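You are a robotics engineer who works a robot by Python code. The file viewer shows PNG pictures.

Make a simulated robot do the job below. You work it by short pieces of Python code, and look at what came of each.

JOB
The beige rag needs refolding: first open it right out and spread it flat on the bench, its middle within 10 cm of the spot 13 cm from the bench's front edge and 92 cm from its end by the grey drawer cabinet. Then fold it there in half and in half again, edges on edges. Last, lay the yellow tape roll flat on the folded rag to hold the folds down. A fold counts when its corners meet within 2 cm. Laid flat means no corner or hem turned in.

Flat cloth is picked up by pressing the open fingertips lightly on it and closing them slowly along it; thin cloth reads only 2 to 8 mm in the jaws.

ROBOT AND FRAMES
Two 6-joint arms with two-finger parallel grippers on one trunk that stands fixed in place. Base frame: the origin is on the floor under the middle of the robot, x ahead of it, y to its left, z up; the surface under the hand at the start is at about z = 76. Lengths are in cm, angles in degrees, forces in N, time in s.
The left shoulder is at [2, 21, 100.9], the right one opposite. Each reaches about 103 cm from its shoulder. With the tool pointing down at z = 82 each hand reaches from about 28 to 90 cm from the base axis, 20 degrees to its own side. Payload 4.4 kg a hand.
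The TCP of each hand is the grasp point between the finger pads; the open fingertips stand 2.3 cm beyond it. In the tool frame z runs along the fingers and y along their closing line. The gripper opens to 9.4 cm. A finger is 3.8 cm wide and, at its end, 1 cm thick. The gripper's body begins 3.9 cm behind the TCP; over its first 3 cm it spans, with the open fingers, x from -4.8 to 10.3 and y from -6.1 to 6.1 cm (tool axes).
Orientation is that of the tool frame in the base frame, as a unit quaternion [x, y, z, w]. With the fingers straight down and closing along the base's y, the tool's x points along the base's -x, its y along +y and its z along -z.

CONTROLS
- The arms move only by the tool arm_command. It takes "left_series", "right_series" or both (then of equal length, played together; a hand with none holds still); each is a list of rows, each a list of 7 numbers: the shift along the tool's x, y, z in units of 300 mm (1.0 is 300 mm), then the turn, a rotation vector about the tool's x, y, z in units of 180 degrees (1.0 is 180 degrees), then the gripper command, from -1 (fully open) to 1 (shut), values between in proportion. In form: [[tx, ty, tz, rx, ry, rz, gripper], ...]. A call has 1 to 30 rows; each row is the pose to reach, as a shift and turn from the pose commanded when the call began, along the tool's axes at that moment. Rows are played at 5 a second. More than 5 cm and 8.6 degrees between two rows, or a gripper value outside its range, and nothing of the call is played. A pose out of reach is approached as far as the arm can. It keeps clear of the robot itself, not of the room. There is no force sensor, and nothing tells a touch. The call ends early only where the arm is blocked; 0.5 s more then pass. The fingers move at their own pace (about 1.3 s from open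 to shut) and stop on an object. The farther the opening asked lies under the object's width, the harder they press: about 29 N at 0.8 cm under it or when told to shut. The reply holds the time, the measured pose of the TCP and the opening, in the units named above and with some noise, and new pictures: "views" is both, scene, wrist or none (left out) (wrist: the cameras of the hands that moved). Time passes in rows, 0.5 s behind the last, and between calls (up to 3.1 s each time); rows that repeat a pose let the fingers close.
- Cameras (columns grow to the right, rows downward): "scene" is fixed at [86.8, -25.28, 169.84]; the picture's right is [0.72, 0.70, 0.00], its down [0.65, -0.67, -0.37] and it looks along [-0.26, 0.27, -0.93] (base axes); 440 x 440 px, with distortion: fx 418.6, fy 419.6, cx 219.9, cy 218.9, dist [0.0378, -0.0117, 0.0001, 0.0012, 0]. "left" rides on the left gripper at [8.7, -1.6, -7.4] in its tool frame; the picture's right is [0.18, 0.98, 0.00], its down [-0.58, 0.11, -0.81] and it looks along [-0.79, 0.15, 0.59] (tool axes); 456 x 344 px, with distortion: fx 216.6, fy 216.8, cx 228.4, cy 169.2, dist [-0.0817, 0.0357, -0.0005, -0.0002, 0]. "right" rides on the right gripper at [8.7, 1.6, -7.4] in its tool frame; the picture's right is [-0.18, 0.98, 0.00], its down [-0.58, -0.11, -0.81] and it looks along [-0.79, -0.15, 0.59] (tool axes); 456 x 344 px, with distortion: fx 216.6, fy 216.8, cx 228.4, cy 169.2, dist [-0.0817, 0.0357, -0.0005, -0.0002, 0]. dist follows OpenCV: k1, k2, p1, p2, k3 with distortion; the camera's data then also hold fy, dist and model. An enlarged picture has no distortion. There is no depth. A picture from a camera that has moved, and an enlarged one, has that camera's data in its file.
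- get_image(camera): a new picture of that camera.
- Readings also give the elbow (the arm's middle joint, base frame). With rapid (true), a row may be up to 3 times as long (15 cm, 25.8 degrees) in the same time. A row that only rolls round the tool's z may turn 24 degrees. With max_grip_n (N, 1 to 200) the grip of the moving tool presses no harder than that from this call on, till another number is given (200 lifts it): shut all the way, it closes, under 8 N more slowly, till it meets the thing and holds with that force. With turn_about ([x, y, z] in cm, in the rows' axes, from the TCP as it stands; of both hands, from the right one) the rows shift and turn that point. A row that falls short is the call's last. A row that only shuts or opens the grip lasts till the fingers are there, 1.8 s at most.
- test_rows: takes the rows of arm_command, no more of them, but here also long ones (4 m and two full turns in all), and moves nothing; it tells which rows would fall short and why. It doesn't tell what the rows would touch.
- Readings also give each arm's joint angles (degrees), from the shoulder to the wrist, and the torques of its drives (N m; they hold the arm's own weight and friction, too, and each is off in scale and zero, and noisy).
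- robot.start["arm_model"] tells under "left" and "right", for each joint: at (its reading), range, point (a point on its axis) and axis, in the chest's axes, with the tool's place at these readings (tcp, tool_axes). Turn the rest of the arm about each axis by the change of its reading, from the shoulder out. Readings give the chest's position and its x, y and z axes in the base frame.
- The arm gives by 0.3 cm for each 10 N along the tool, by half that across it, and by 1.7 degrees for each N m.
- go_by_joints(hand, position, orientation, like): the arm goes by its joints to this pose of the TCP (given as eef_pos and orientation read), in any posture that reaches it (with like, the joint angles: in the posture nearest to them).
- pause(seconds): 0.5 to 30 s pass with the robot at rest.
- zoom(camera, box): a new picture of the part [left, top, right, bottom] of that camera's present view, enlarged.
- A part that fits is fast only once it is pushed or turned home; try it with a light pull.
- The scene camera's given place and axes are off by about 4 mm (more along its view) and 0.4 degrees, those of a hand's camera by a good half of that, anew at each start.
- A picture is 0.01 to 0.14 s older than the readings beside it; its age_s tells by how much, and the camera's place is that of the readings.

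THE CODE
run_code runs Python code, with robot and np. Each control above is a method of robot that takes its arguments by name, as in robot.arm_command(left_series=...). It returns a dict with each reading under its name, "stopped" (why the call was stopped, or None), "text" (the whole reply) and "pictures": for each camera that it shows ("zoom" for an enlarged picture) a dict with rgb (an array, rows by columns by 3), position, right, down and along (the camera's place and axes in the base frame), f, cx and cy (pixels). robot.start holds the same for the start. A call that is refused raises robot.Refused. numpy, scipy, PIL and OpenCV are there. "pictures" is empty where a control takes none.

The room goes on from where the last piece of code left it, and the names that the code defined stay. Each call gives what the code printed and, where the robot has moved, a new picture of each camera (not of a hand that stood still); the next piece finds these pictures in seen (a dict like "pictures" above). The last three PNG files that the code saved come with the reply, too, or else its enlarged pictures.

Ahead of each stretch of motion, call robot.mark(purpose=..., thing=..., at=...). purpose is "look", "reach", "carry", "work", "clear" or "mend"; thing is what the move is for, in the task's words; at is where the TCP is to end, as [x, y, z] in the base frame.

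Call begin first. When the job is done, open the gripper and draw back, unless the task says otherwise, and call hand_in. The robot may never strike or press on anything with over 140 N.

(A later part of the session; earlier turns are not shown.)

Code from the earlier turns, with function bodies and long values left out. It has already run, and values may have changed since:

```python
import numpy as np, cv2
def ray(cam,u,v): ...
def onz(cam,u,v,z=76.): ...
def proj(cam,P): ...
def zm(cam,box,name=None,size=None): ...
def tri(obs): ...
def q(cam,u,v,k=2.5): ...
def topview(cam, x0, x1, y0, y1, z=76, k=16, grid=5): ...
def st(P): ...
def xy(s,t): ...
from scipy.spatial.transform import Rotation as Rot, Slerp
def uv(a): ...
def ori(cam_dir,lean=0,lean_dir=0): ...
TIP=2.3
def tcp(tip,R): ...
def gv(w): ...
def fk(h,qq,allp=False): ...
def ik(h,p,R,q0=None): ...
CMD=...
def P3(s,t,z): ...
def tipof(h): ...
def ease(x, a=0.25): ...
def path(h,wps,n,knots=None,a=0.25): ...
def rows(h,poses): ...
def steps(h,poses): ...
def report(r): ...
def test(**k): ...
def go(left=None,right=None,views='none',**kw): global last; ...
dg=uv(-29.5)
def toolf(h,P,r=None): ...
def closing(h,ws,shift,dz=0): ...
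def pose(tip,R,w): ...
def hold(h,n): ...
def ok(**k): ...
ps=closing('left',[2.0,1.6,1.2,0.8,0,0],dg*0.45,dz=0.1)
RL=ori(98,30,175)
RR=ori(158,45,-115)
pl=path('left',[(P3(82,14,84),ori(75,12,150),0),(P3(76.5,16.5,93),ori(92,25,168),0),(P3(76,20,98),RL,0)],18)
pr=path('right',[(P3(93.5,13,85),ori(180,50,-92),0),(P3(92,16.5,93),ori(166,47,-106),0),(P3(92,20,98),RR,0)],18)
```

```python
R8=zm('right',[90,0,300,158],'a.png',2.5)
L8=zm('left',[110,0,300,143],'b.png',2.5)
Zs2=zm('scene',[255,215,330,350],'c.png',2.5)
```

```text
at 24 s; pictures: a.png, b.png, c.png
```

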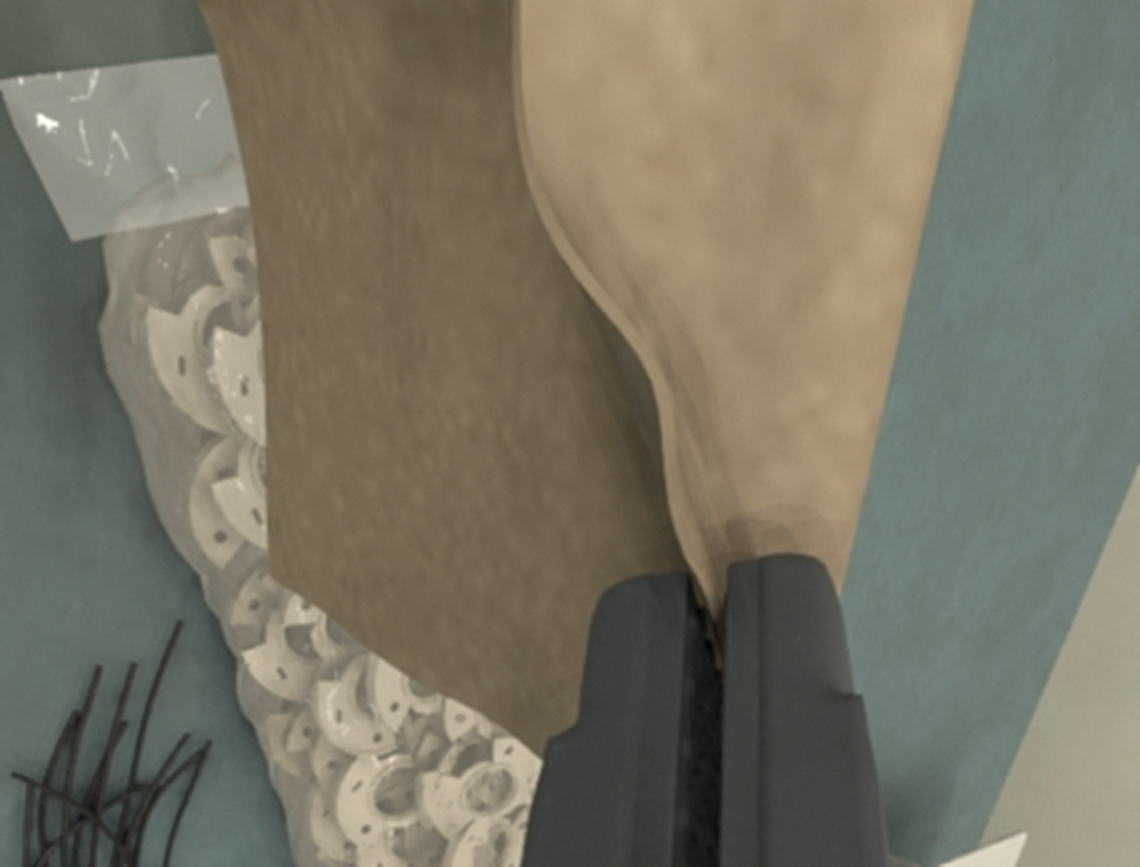

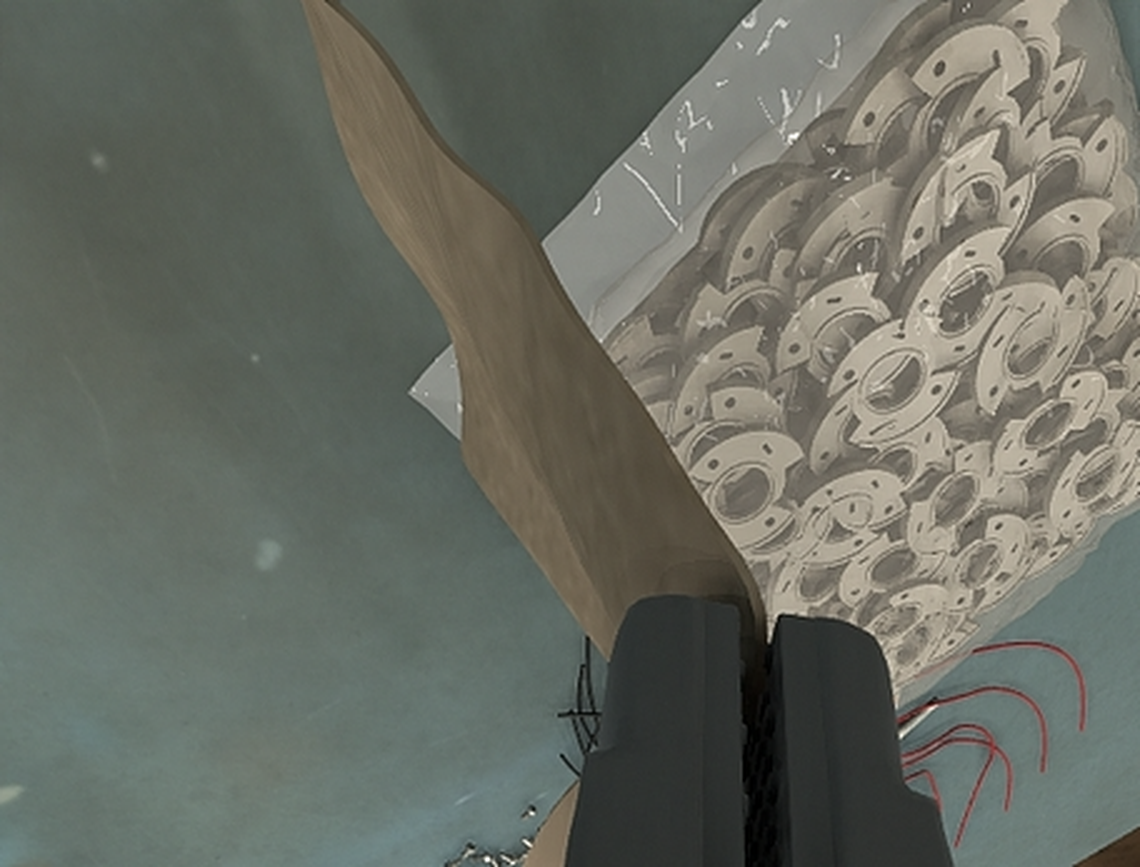

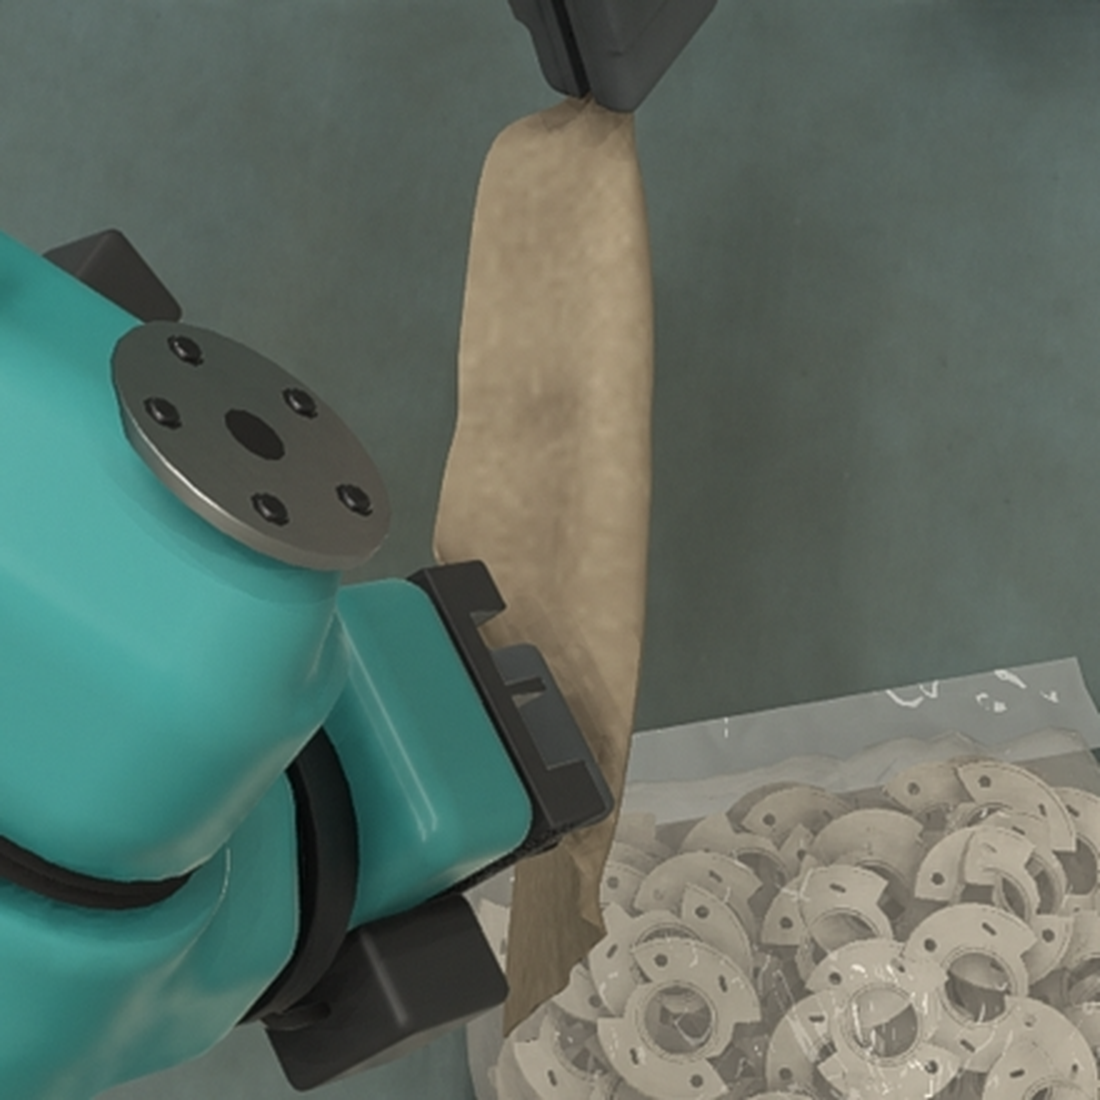

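```python
X,e=tri([q(R8,268,578),q(Zs2,505,1040)]); print('lower right',X,st(X),e)
X2,e=tri([q(R8,268,578),q(Zs2,505,1040),q(L8,463,462)]); print('3 views',X2,st(X2),e)
for z_ in (79,80,81): print(z_,st(onz(*q(L8,305,-10),z_)))
print('held edge',[st(onz(*q(Zs2,u,v),98.3)) for u,v in [(490,150),(460,410),(437,555),(650,400)]])
```

```text
lower right [90.71 -9.94 82.05] [96.37 22.45] [0.01, 0.01]
3 views [90.77 -9.29 75.58] [95.86 22.85] [3.5, 0.54, 3.67]
79 [78.3  21.24]
80 [77.77 21.14]
81 [77.24 21.04]
held edge [array([79.61, 17.24]), array([85.63, 17.49]), array([88.87, 17.48]), array([84.58, 21.46])]
at 24 s; pictures: none, as the robot has not moved
```

```python
RL2=ori(98,30,184); RR2=ori(167,36,-103)
def mix(Ra,Rb,f): return Slerp([0,1],Rot.from_matrix([Ra,Rb]))(f).as_matrix()
prof=[(19.0,94.0,.15),(16.6,91.3,.3),(12.5,87.7,.5),(8.4,83.6,.75),(4.6,79.0,1)]
pl=path('left',[(P3(76-0.3*f,t+0.5*f,z_),mix(RL,RL2,f),0) for t,z_,f in prof],22,a=0.15)
pr=path('right',[(P3(92,t,z_),mix(RR,RR2,f),0) for t,z_,f in prof],22,a=0.15)
if ok(left=pl,right=pr):
    robot.mark(purpose='work',thing='beige rag, spread it flat on the spot',at=[float(x) for x in pr[-1][0]])
    r=go(left=pl,right=pr)
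    Zs=zm('scene',[160,200,340,380],'a.png',2.5)
```

```text
left max step [1.38 0.27]
right max step [1.37 0.77]
every row is in reach
stopped: None clock 28.5
left tip [64.93 -1.78 79.06] err [-0.06 -0.04  0.07] rot err [ 0.02  0.19 -0.11] w 0.22 tq [-11.45, -33.98, 0.25, -4.8, -0.31, 0.3, 0.05]
right tip [ 73.24 -15.78  78.77] err [-0.04  0.01 -0.22] rot err [-0.2   0.18 -0.12] w 0.27 tq [-12.52, -32.18, 2.0, -7.96, -0.12, 0.12, -0.17]
at 28 s; pictures: scene, right, left, a.png
```

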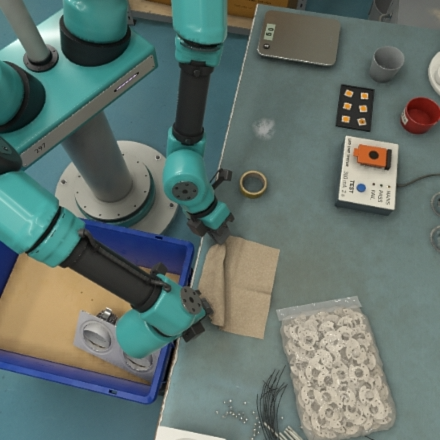

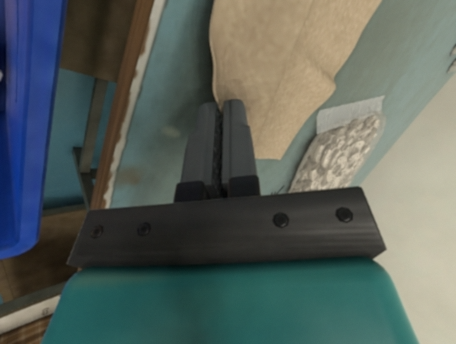

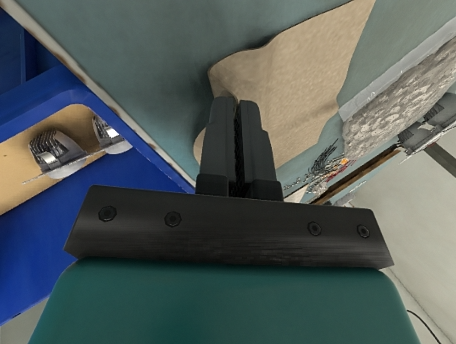

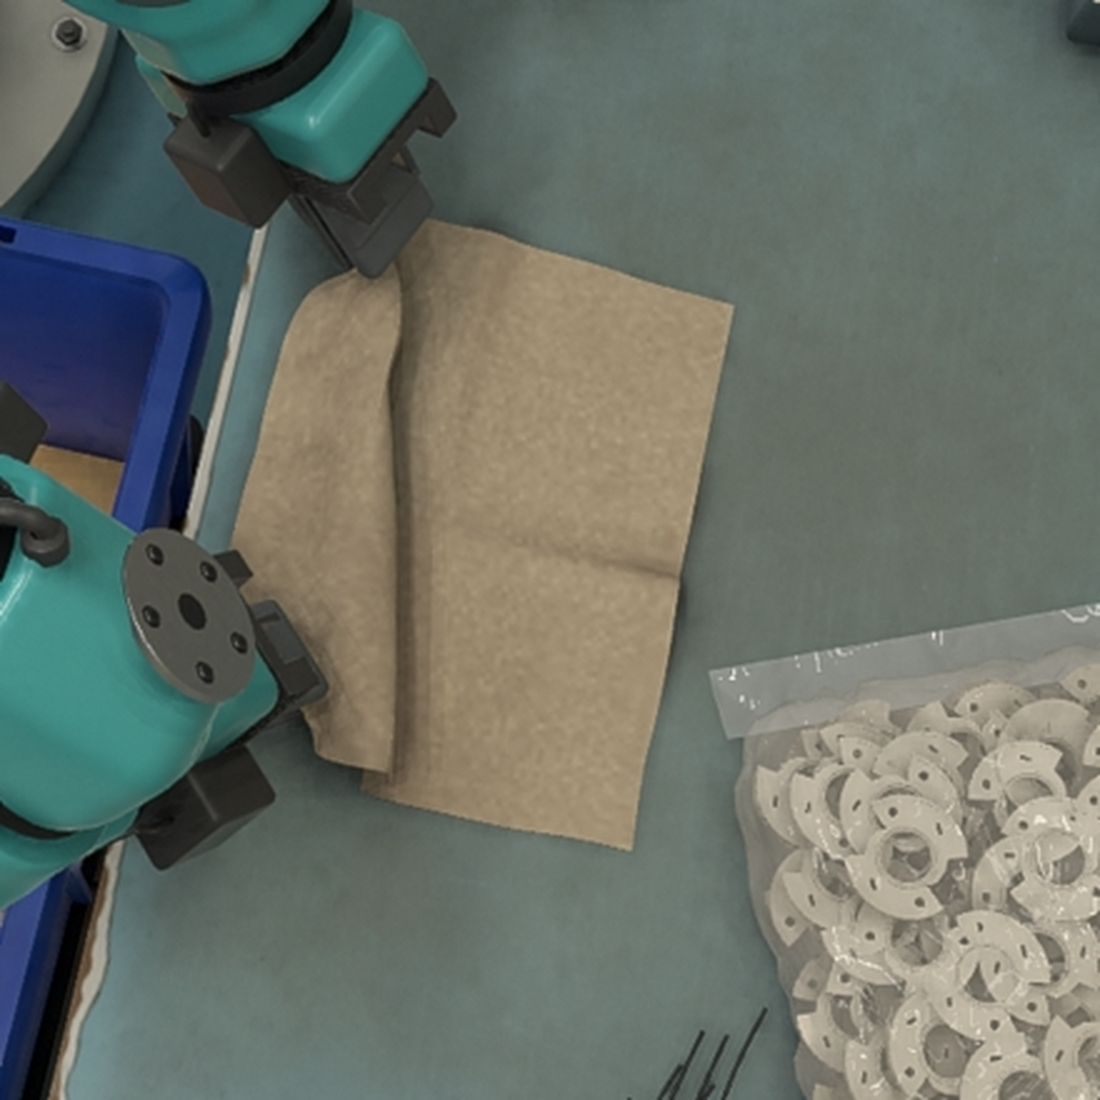

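```python
ZT=76.0
for n,(u,v,z_) in dict(farL=(734,305,76.1),farR=(633,850,76.1),mid=(680,577,76.6),sideR=(362,793,76.4),topR=(392,771,78.5),sideL=(432,220,76.4),lip=(710,671,76.0),edge=(185,530,76),flap=(232,540,79),flap2=(300,300,79)).items():
    print(n,st(onz(*q(Zs,u,v),z_)))
R9=zm('right',[180,0,400,170],'b.png',2.5)
L9=zm('left',[170,0,400,175],'c.png',2.5)
```

```text
farL [75.25 18.61]
farR [95.92 18.17]
mid [86.12 18.22]
sideR [95.98  8.41]
topR [95.29  9.33]
sideL [74.33  6.65]
lip [89.14 19.87]
edge [87.98  0.05]
flap [88.6   2.12]
flap2 [79.32  2.59]
at 28 s; pictures: b.png, c.png
```

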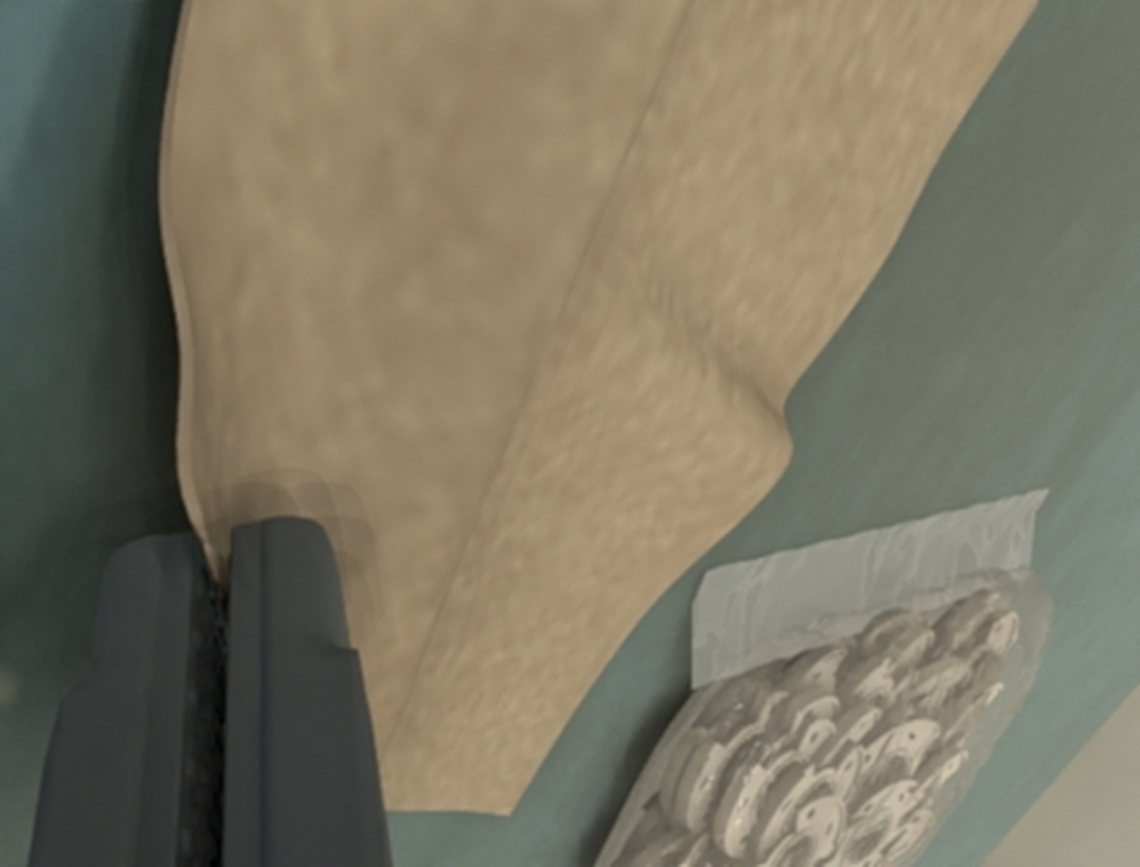

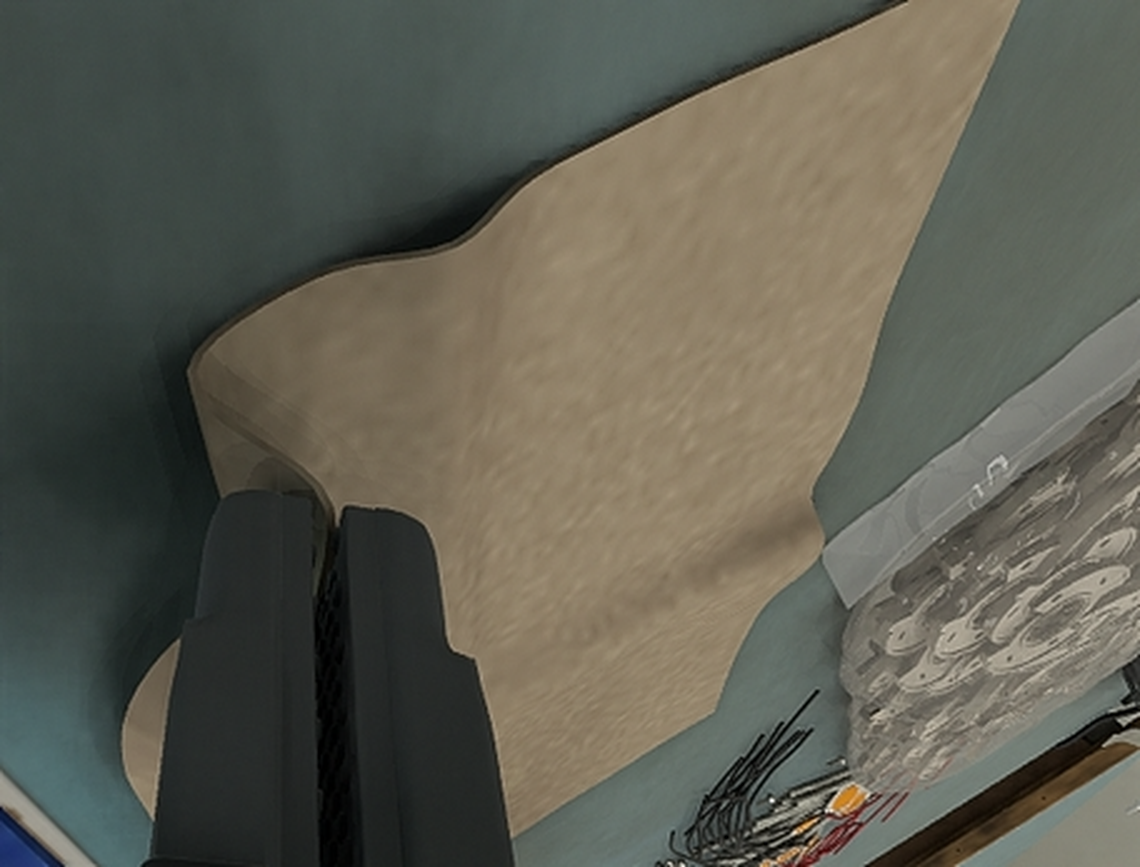

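```python
prof=[(8.0,85.0,.7),(14.0,91.5,.4),(19.5,96.0,.15),(23.0,97.2,0)]
pl=path('left',[(P3(75.0+0.5*f,t+0.3,z_),mix(RL,RL2,f),0) for t,z_,f in prof],16,a=0.3)
pr=path('right',[(P3(91.3+0.5*f,t,z_),mix(RR,RR2,f),0) for t,z_,f in prof],16,a=0.3)
if ok(left=pl,right=pr):
    robot.mark(purpose='mend',thing='beige rag, lift it to lay it further from the front edge',at=[float(x) for x in pr[-1][0]])
    r=go(left=pl,right=pr)
```

```text
left max step [2.41 0.45]
right max step [2.38 1.29]
every row is in reach
stopped: None clock 32.1
left tip [80.06  8.51 97.1 ] err [ 0.04 -0.07 -0.1 ] rot err [ 0.02 -0.28  0.08] w 0.22 tq [-12.56, -35.33, 0.32, -9.95, -0.96, -0.42, 0.13]
right tip [88.45 -5.31 97.18] err [-0.    0.04 -0.03] rot err [ 0.07 -0.01  0.17] w 0.27 tq [-13.52, -35.45, 2.45, -10.27, -0.19, -0.46, -0.13]
at 32 s; pictures: scene, right, left
```

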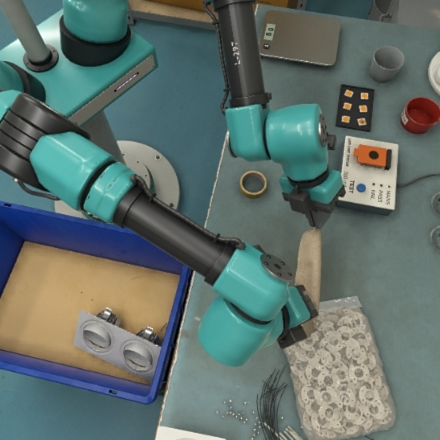

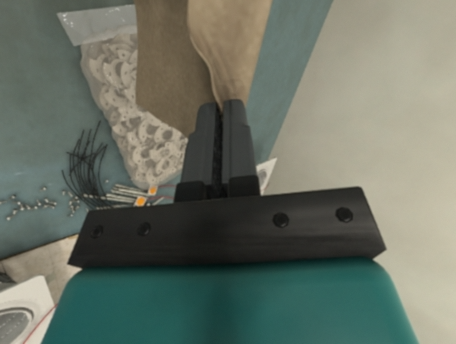

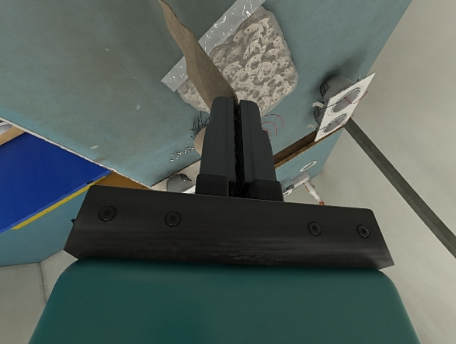

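```python
R8=zm('right',[90,0,300,158],'a.png',2.5)
L8=zm('left',[110,0,300,143],'b.png',2.5)
Zs2=zm('scene',[235,215,370,350],'c.png',2.5)
```

```text
at 34 s; pictures: a.png, b.png, c.png
```

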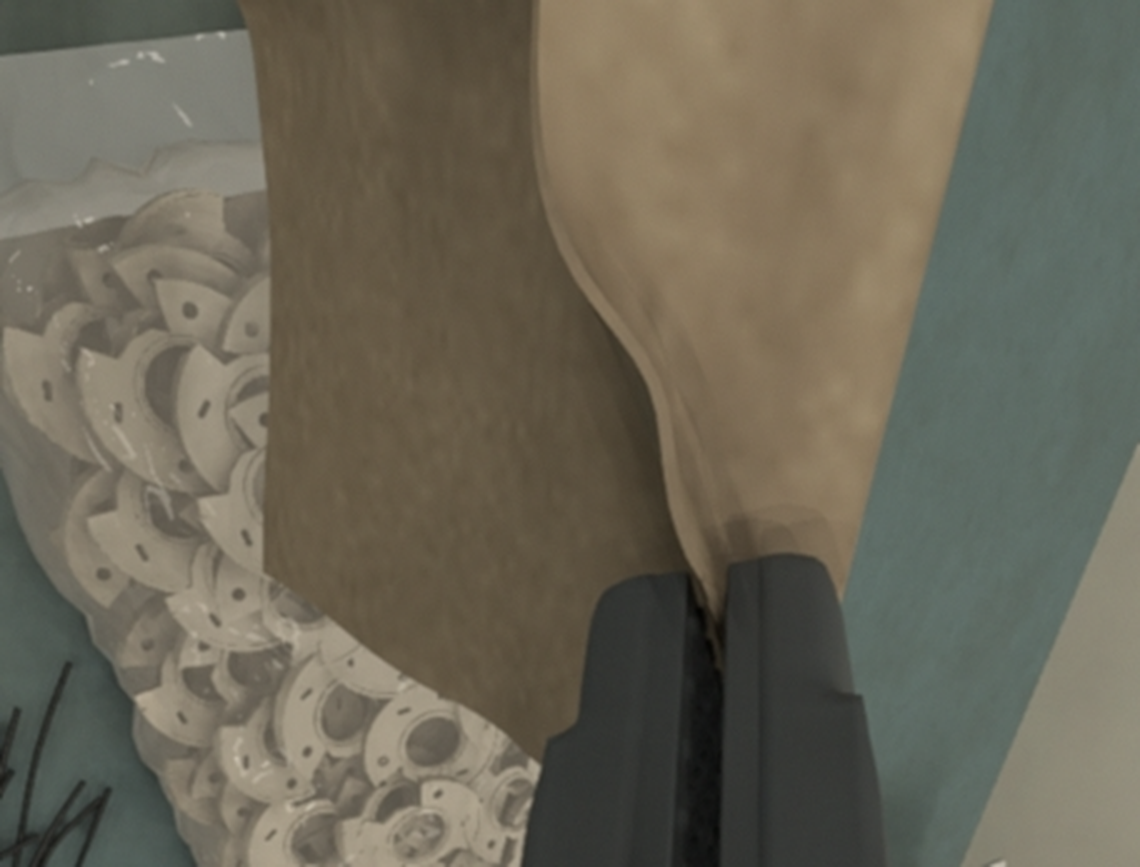

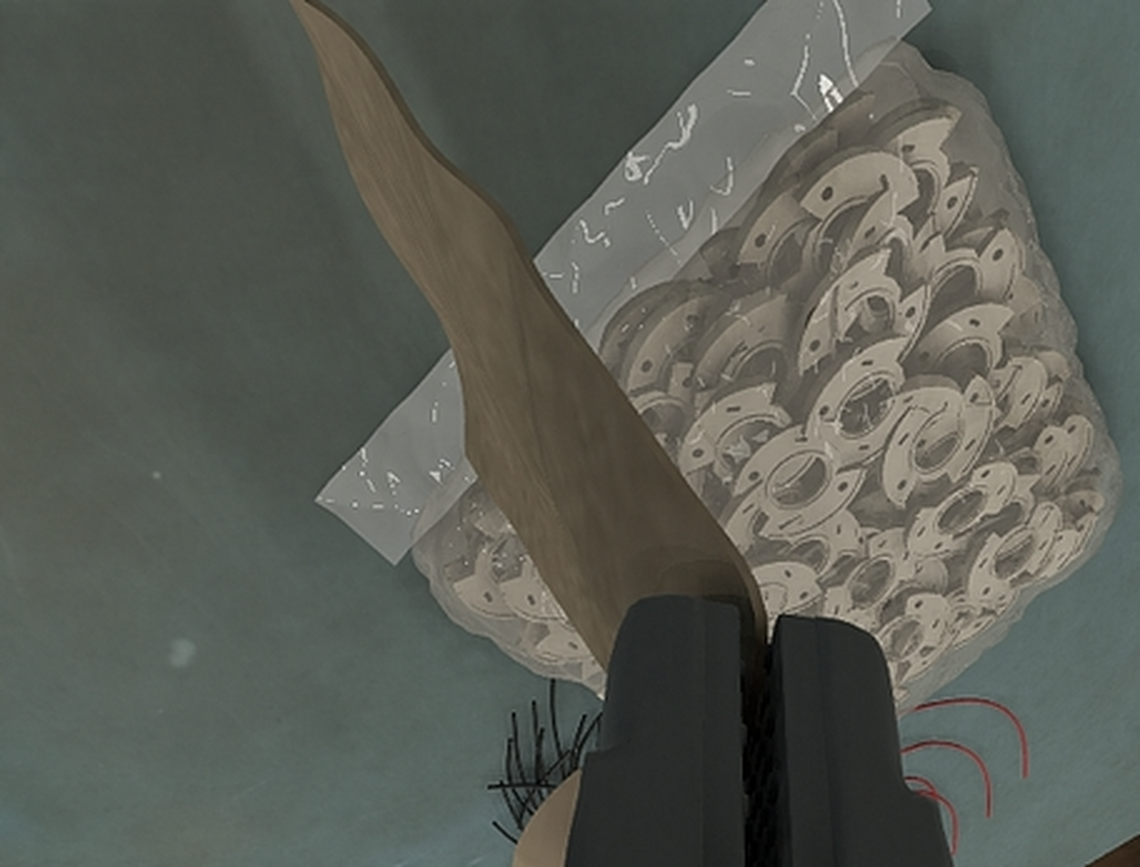

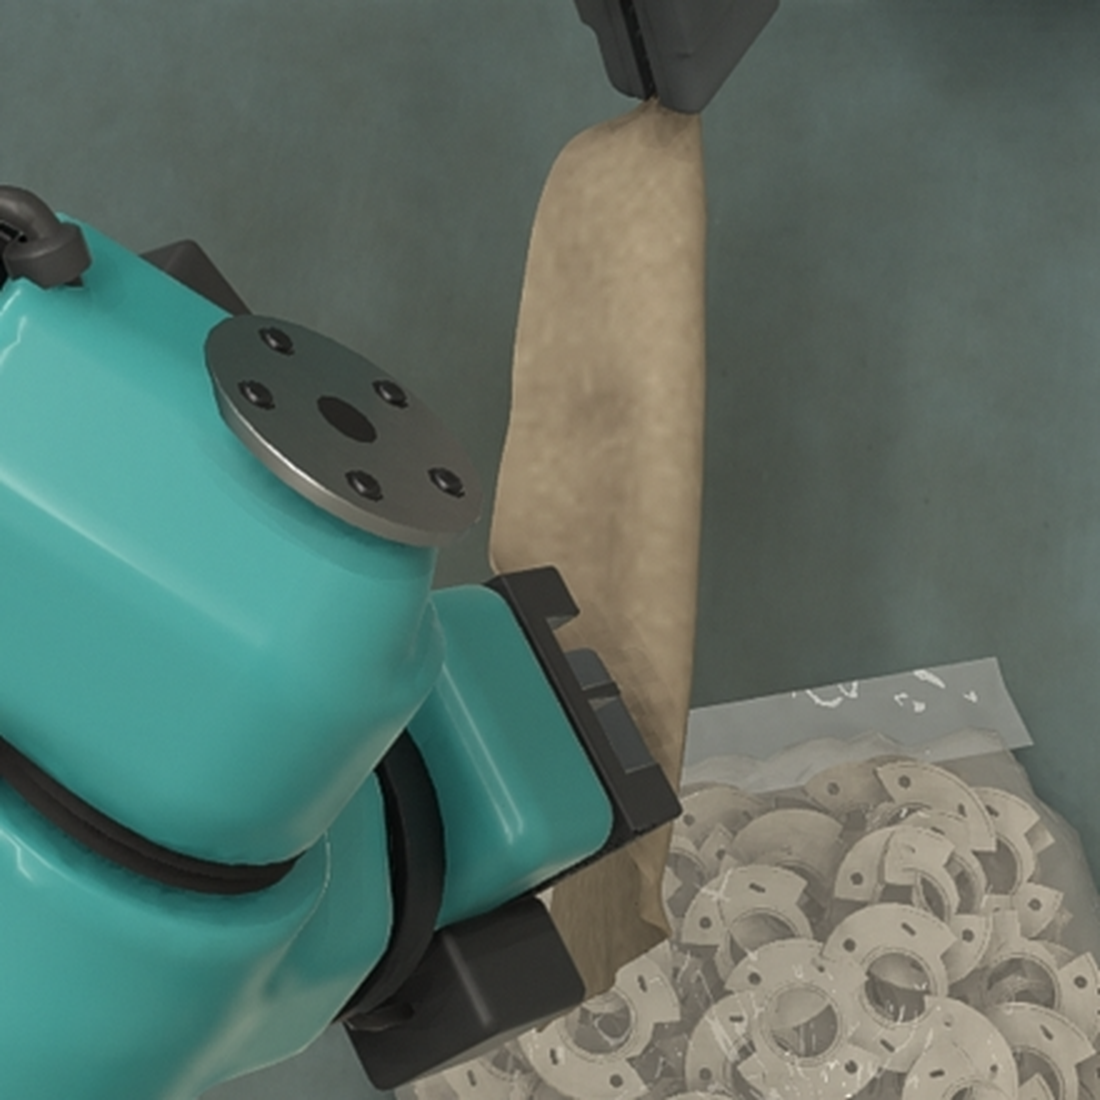

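```python
prof=[(21.9,94.0,.15),(19.4,91.3,.3),(14.4,87.7,.5),(9.3,83.6,.75),(4.8,78.8,1)]
pl=path('left',[(P3(75.0,t+0.3+0.2*f,z_),mix(RL,RL2,f),0) for t,z_,f in prof],22,a=0.15)
pr=path('right',[(P3(91.4,t,z_),mix(RR,RR2,f),0) for t,z_,f in prof],22,a=0.15)
if ok(left=pl,right=pr):
    robot.mark(purpose='work',thing='beige rag, spread it flat on the spot',at=[float(x) for x in pr[-1][0]])
    r=go(left=pl,right=pr)
    Zs=zm('scene',[160,200,340,380],'a.png',2.5)
    R9=zm('right',[180,0,400,170],'b.png',2.5)
    L9=zm('left',[170,0,400,175],'c.png',2.5)
```

```text
left max step [1.45 0.29]
right max step [1.42 0.82]
every row is in reach
stopped: None clock 38.7
left tip [64.7  -1.11 78.82] err [-0.09 -0.07  0.02] rot err [-0.   -0.17  0.06] w 0.22 tq [-11.16, -33.85, 0.17, -5.21, -0.19, 0.32, 0.03]
right tip [ 73.15 -15.22  78.8 ] err [ 0.01 -0.06 -0.01] rot err [ 0.25 -0.02 -0.04] w 0.27 tq [-12.55, -31.26, 2.72, -8.27, -0.05, 0.1, -0.15]
at 39 s; pictures: scene, right, left, a.png, b.png, c.png
```

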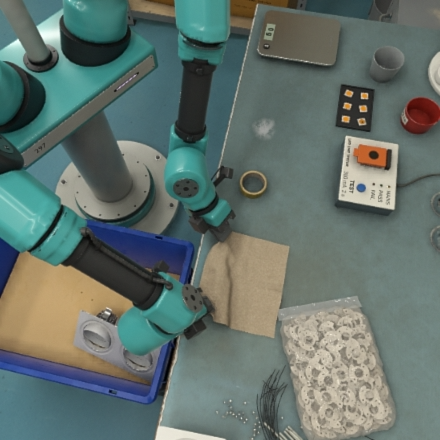

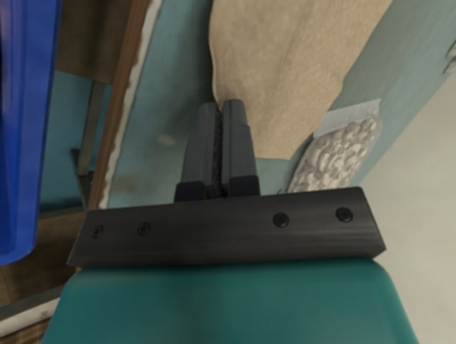

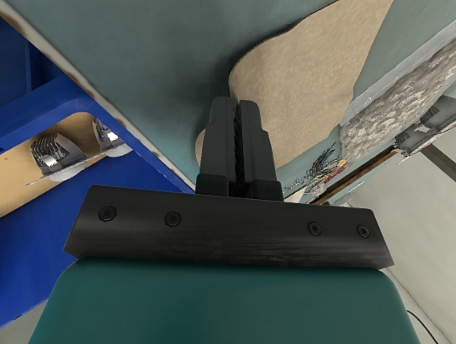

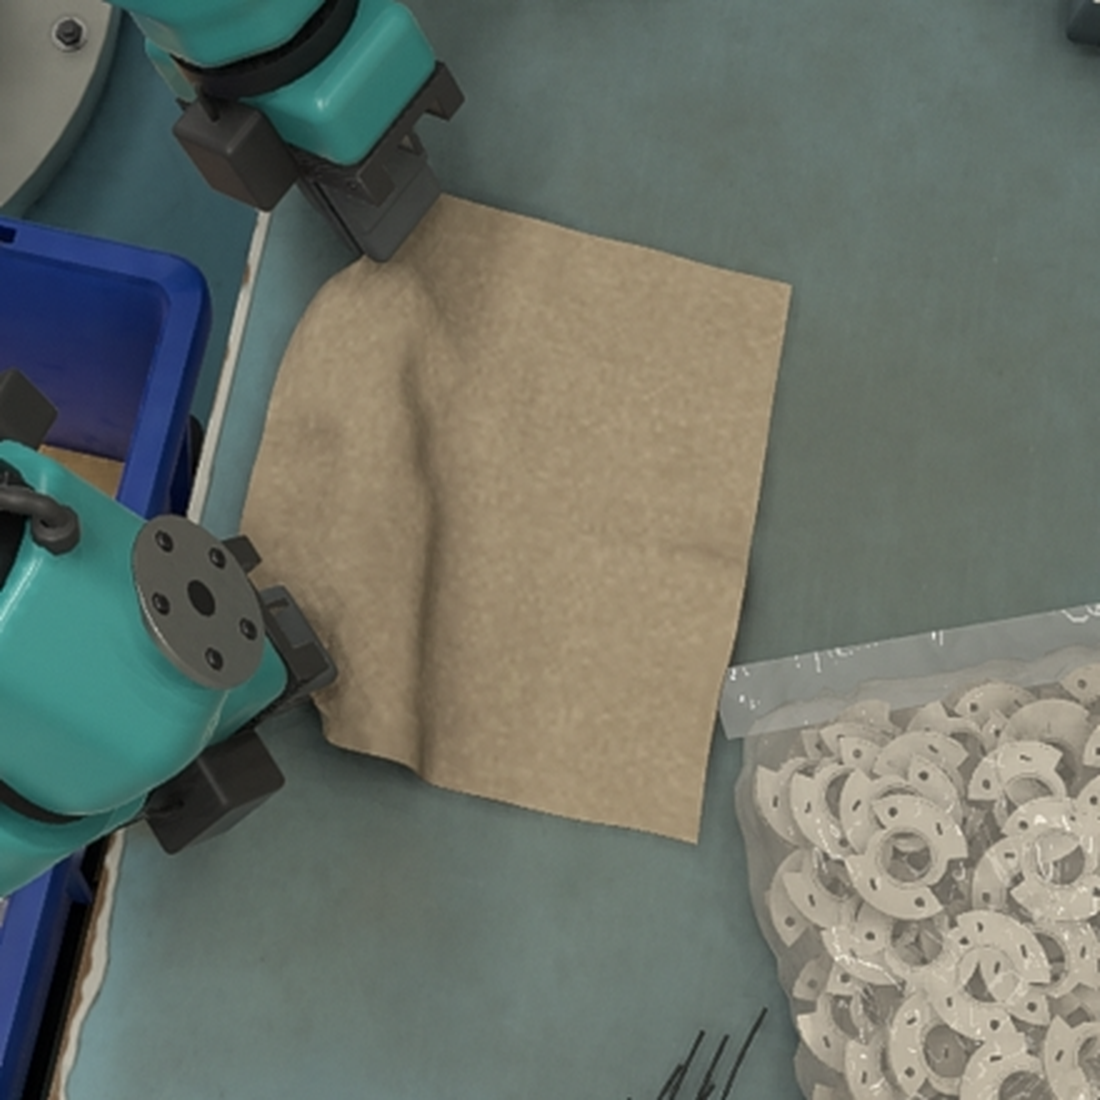

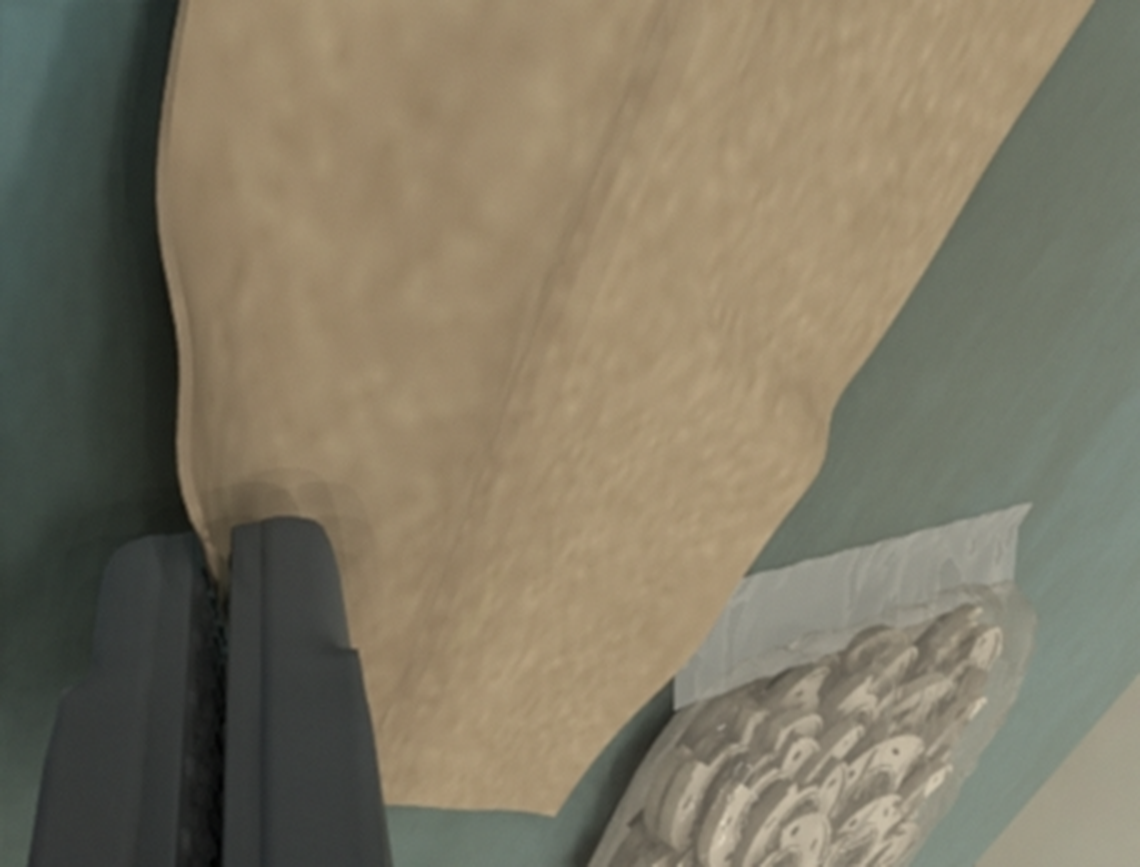

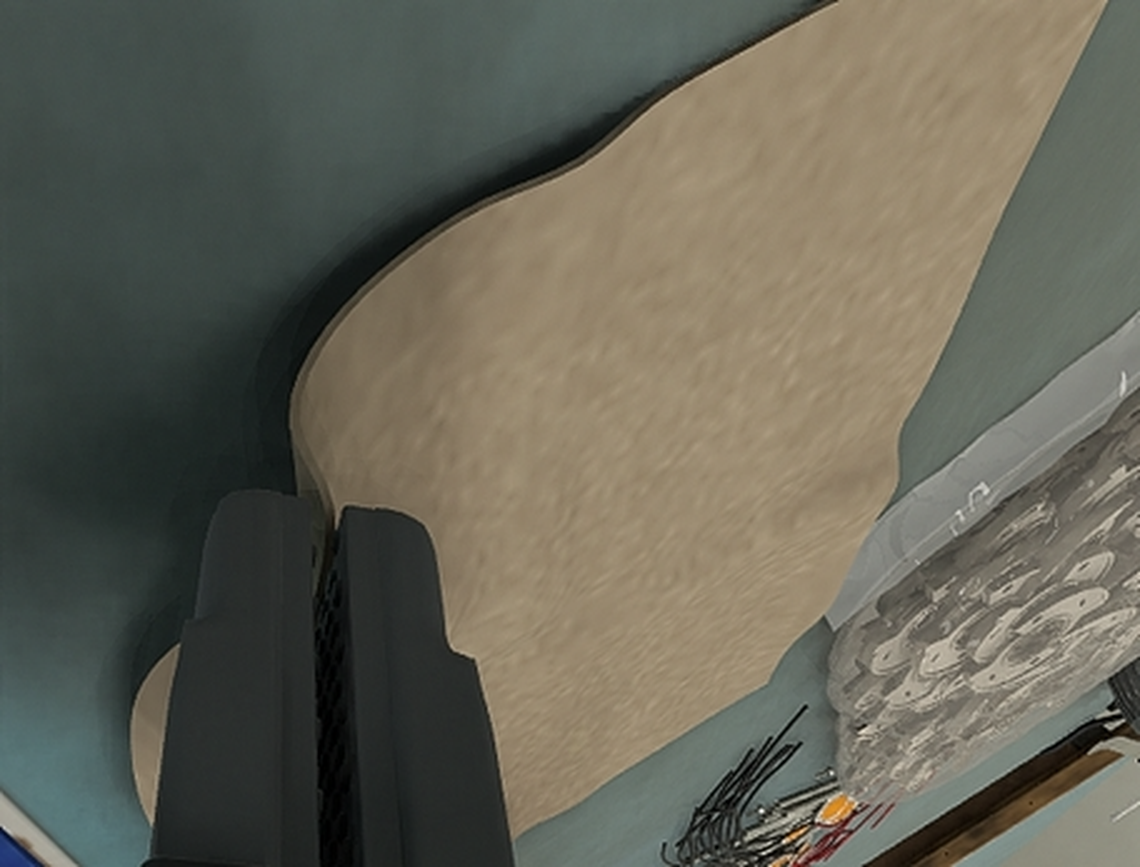

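```python
for n,(u,v,z_) in dict(farL=(792,286,76.15),farR=(696,843,76.15)).items(): print(n,st(onz(*q(Zs,u,v),z_)))
pl=path('left',[(P3(75.0,3.9,77.7),RL2,0),(P3(74.9,3.2,76.85),RL2,0)],6,a=0.3)
pr=path('right',[(P3(91.5,3.5,77.8),RR2,0),(P3(91.6,2.8,77.0),RR2,0)],6,a=0.3)
if ok(left=pl,right=pr):
    robot.mark(purpose='work',thing='beige rag, spread it flat on the spot',at=[float(x) for x in pr[-1][0]])
    r=go(left=pl,right=pr)
    Zs=zm('scene',[160,200,340,380],'a.png',2.5)
    R9=zm('right',[150,0,370,170],'b.png',2.5)
    L9=zm('left',[170,0,400,175],'c.png',2.5)
```

```text
farL [74.06 20.67]
farR [95.24 20.31]
left max step [0.69 0.  ]
right max step [0.64 0.  ]
every row is in reach
stopped: None clock 40.1
left tip [63.   -2.17 76.79] err [ 0.03 -0.09 -0.06] rot err [ 0.08 -0.24  0.08] w 0.22 tq [-10.83, -33.28, 0.3, -3.75, -0.18, 0.47, 0.1]
right tip [ 71.68 -16.38  77.06] err [0.13 0.01 0.05] rot err [ 0.25 -0.02 -0.04] w 0.27 tq [-11.87, -31.12, 2.71, -8.17, -0.14, 0.15, -0.16]
at 40 s; pictures: scene, right, left, a.png, b.png, c.png
```

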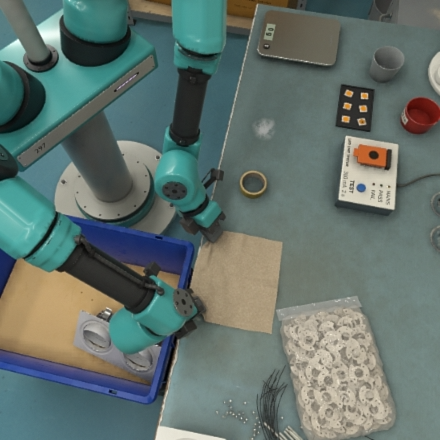

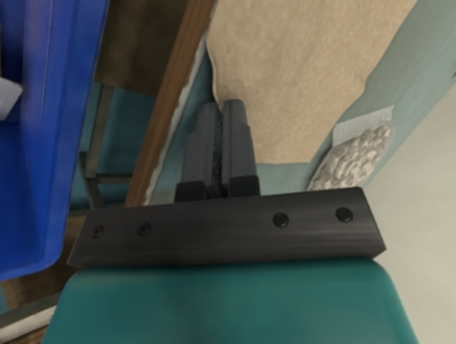

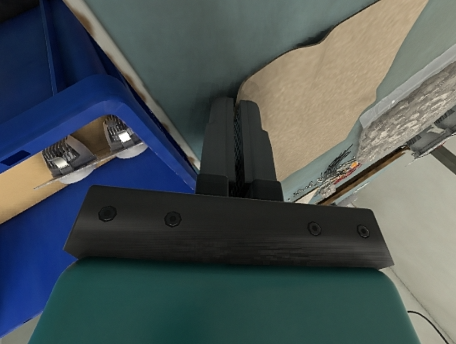

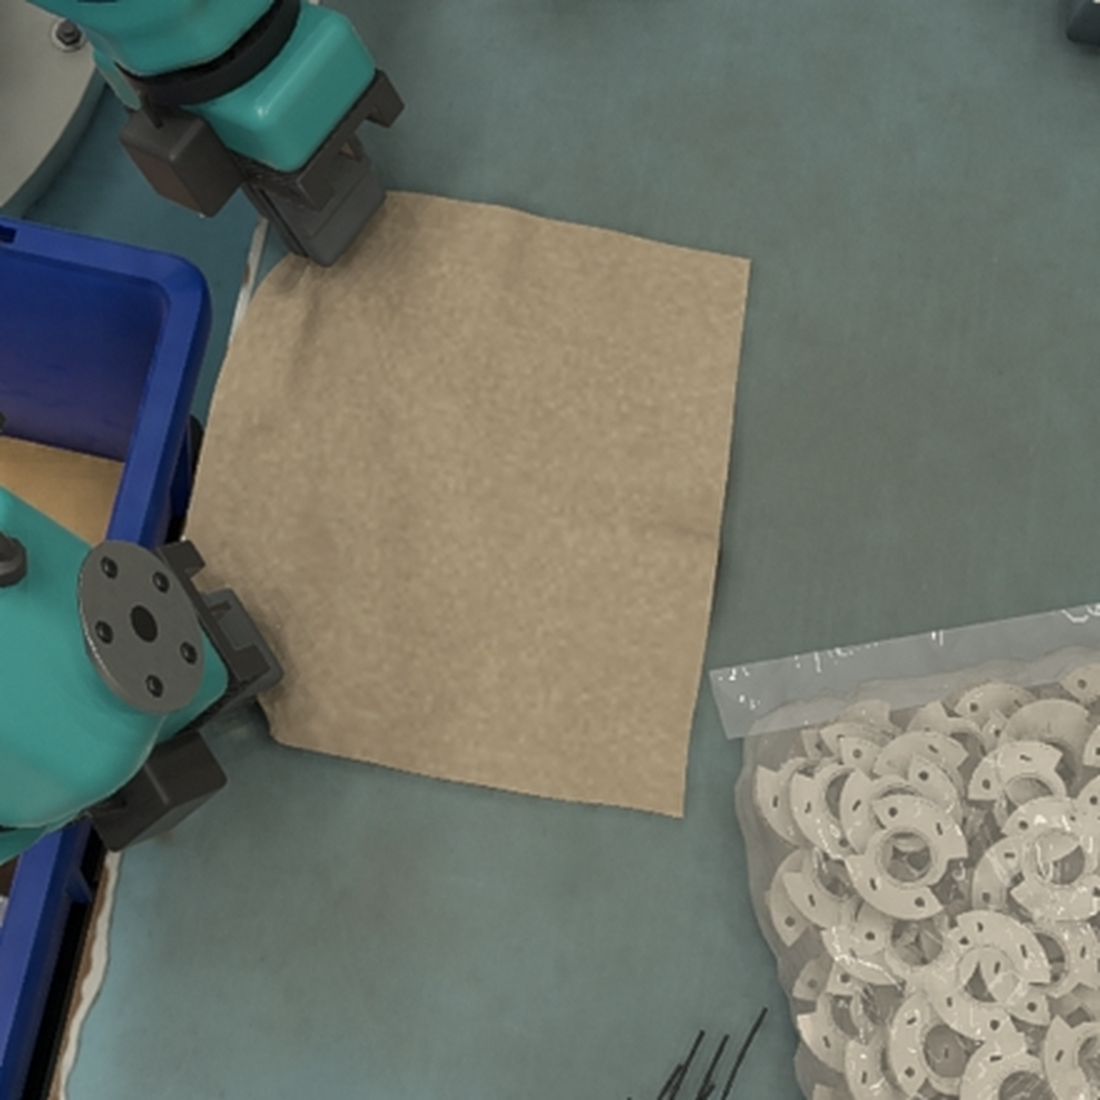

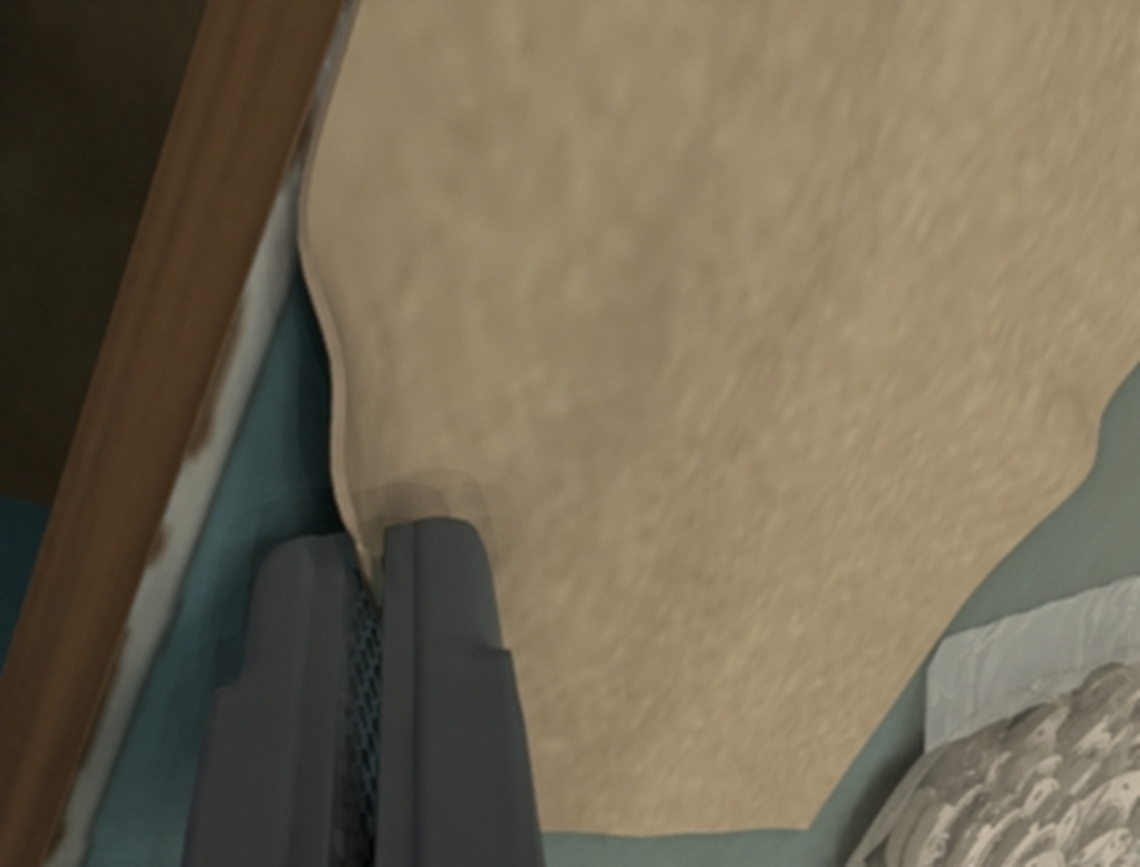

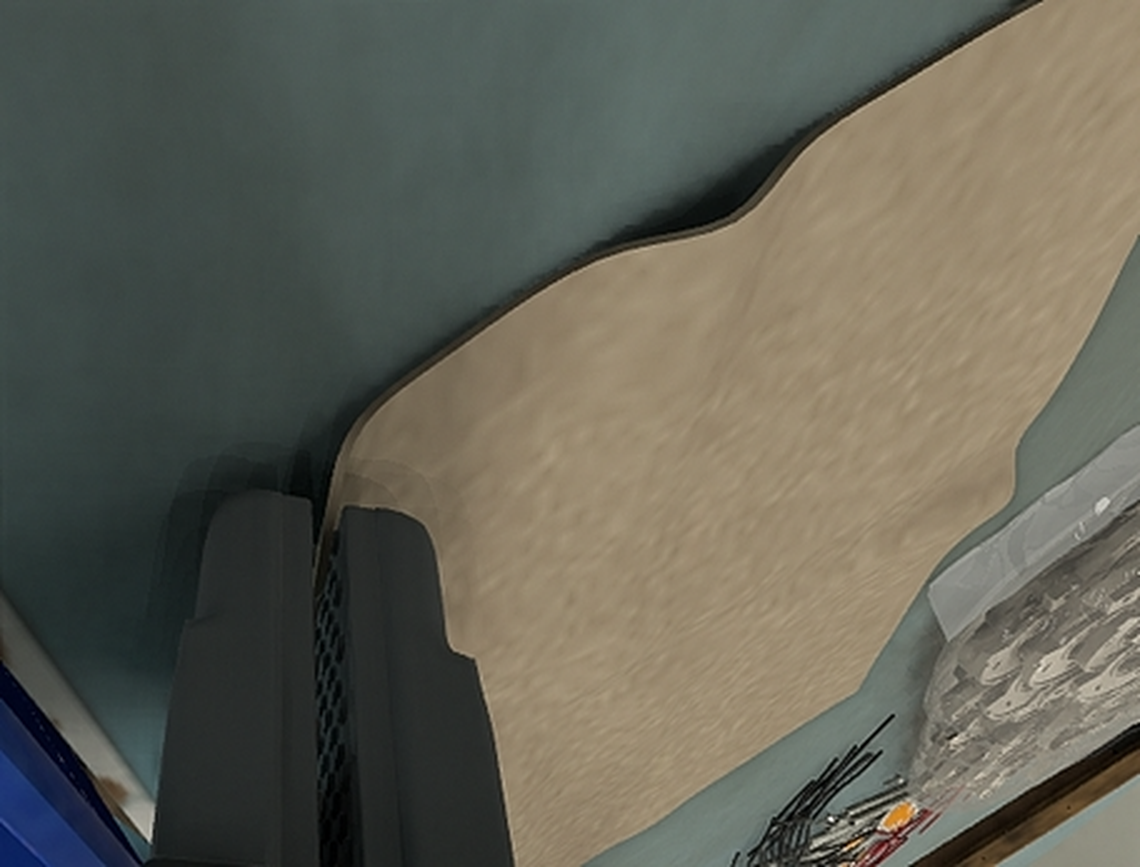

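```python
for n,(u,v,z_) in dict(farL=(750,260,75.85),farR=(683,818,75.85),sideL=(390,191,76),sideR=(280,744,76.6),near1=(186,538,76),near2=(228,348,76.2)).items(): print(n,st(onz(*q(Zs,u,v),z_)))
Zc=zm('scene',[250,0,440,60],'a.png',2.5)
Zd=zm('scene',[240,0,300,40],'b.png',2.5)
Zf=zm('scene',[370,5,440,45],'c.png',2.5)
```

```text
farL [73.24 18.96]
farR [94.44 19.75]
sideL [73.34  4.8 ]
sideR [94.93  5.2 ]
near1 [88.26  0.15]
near2 [80.88  0.06]
at 40 s; pictures: a.png, b.png, c.png
```

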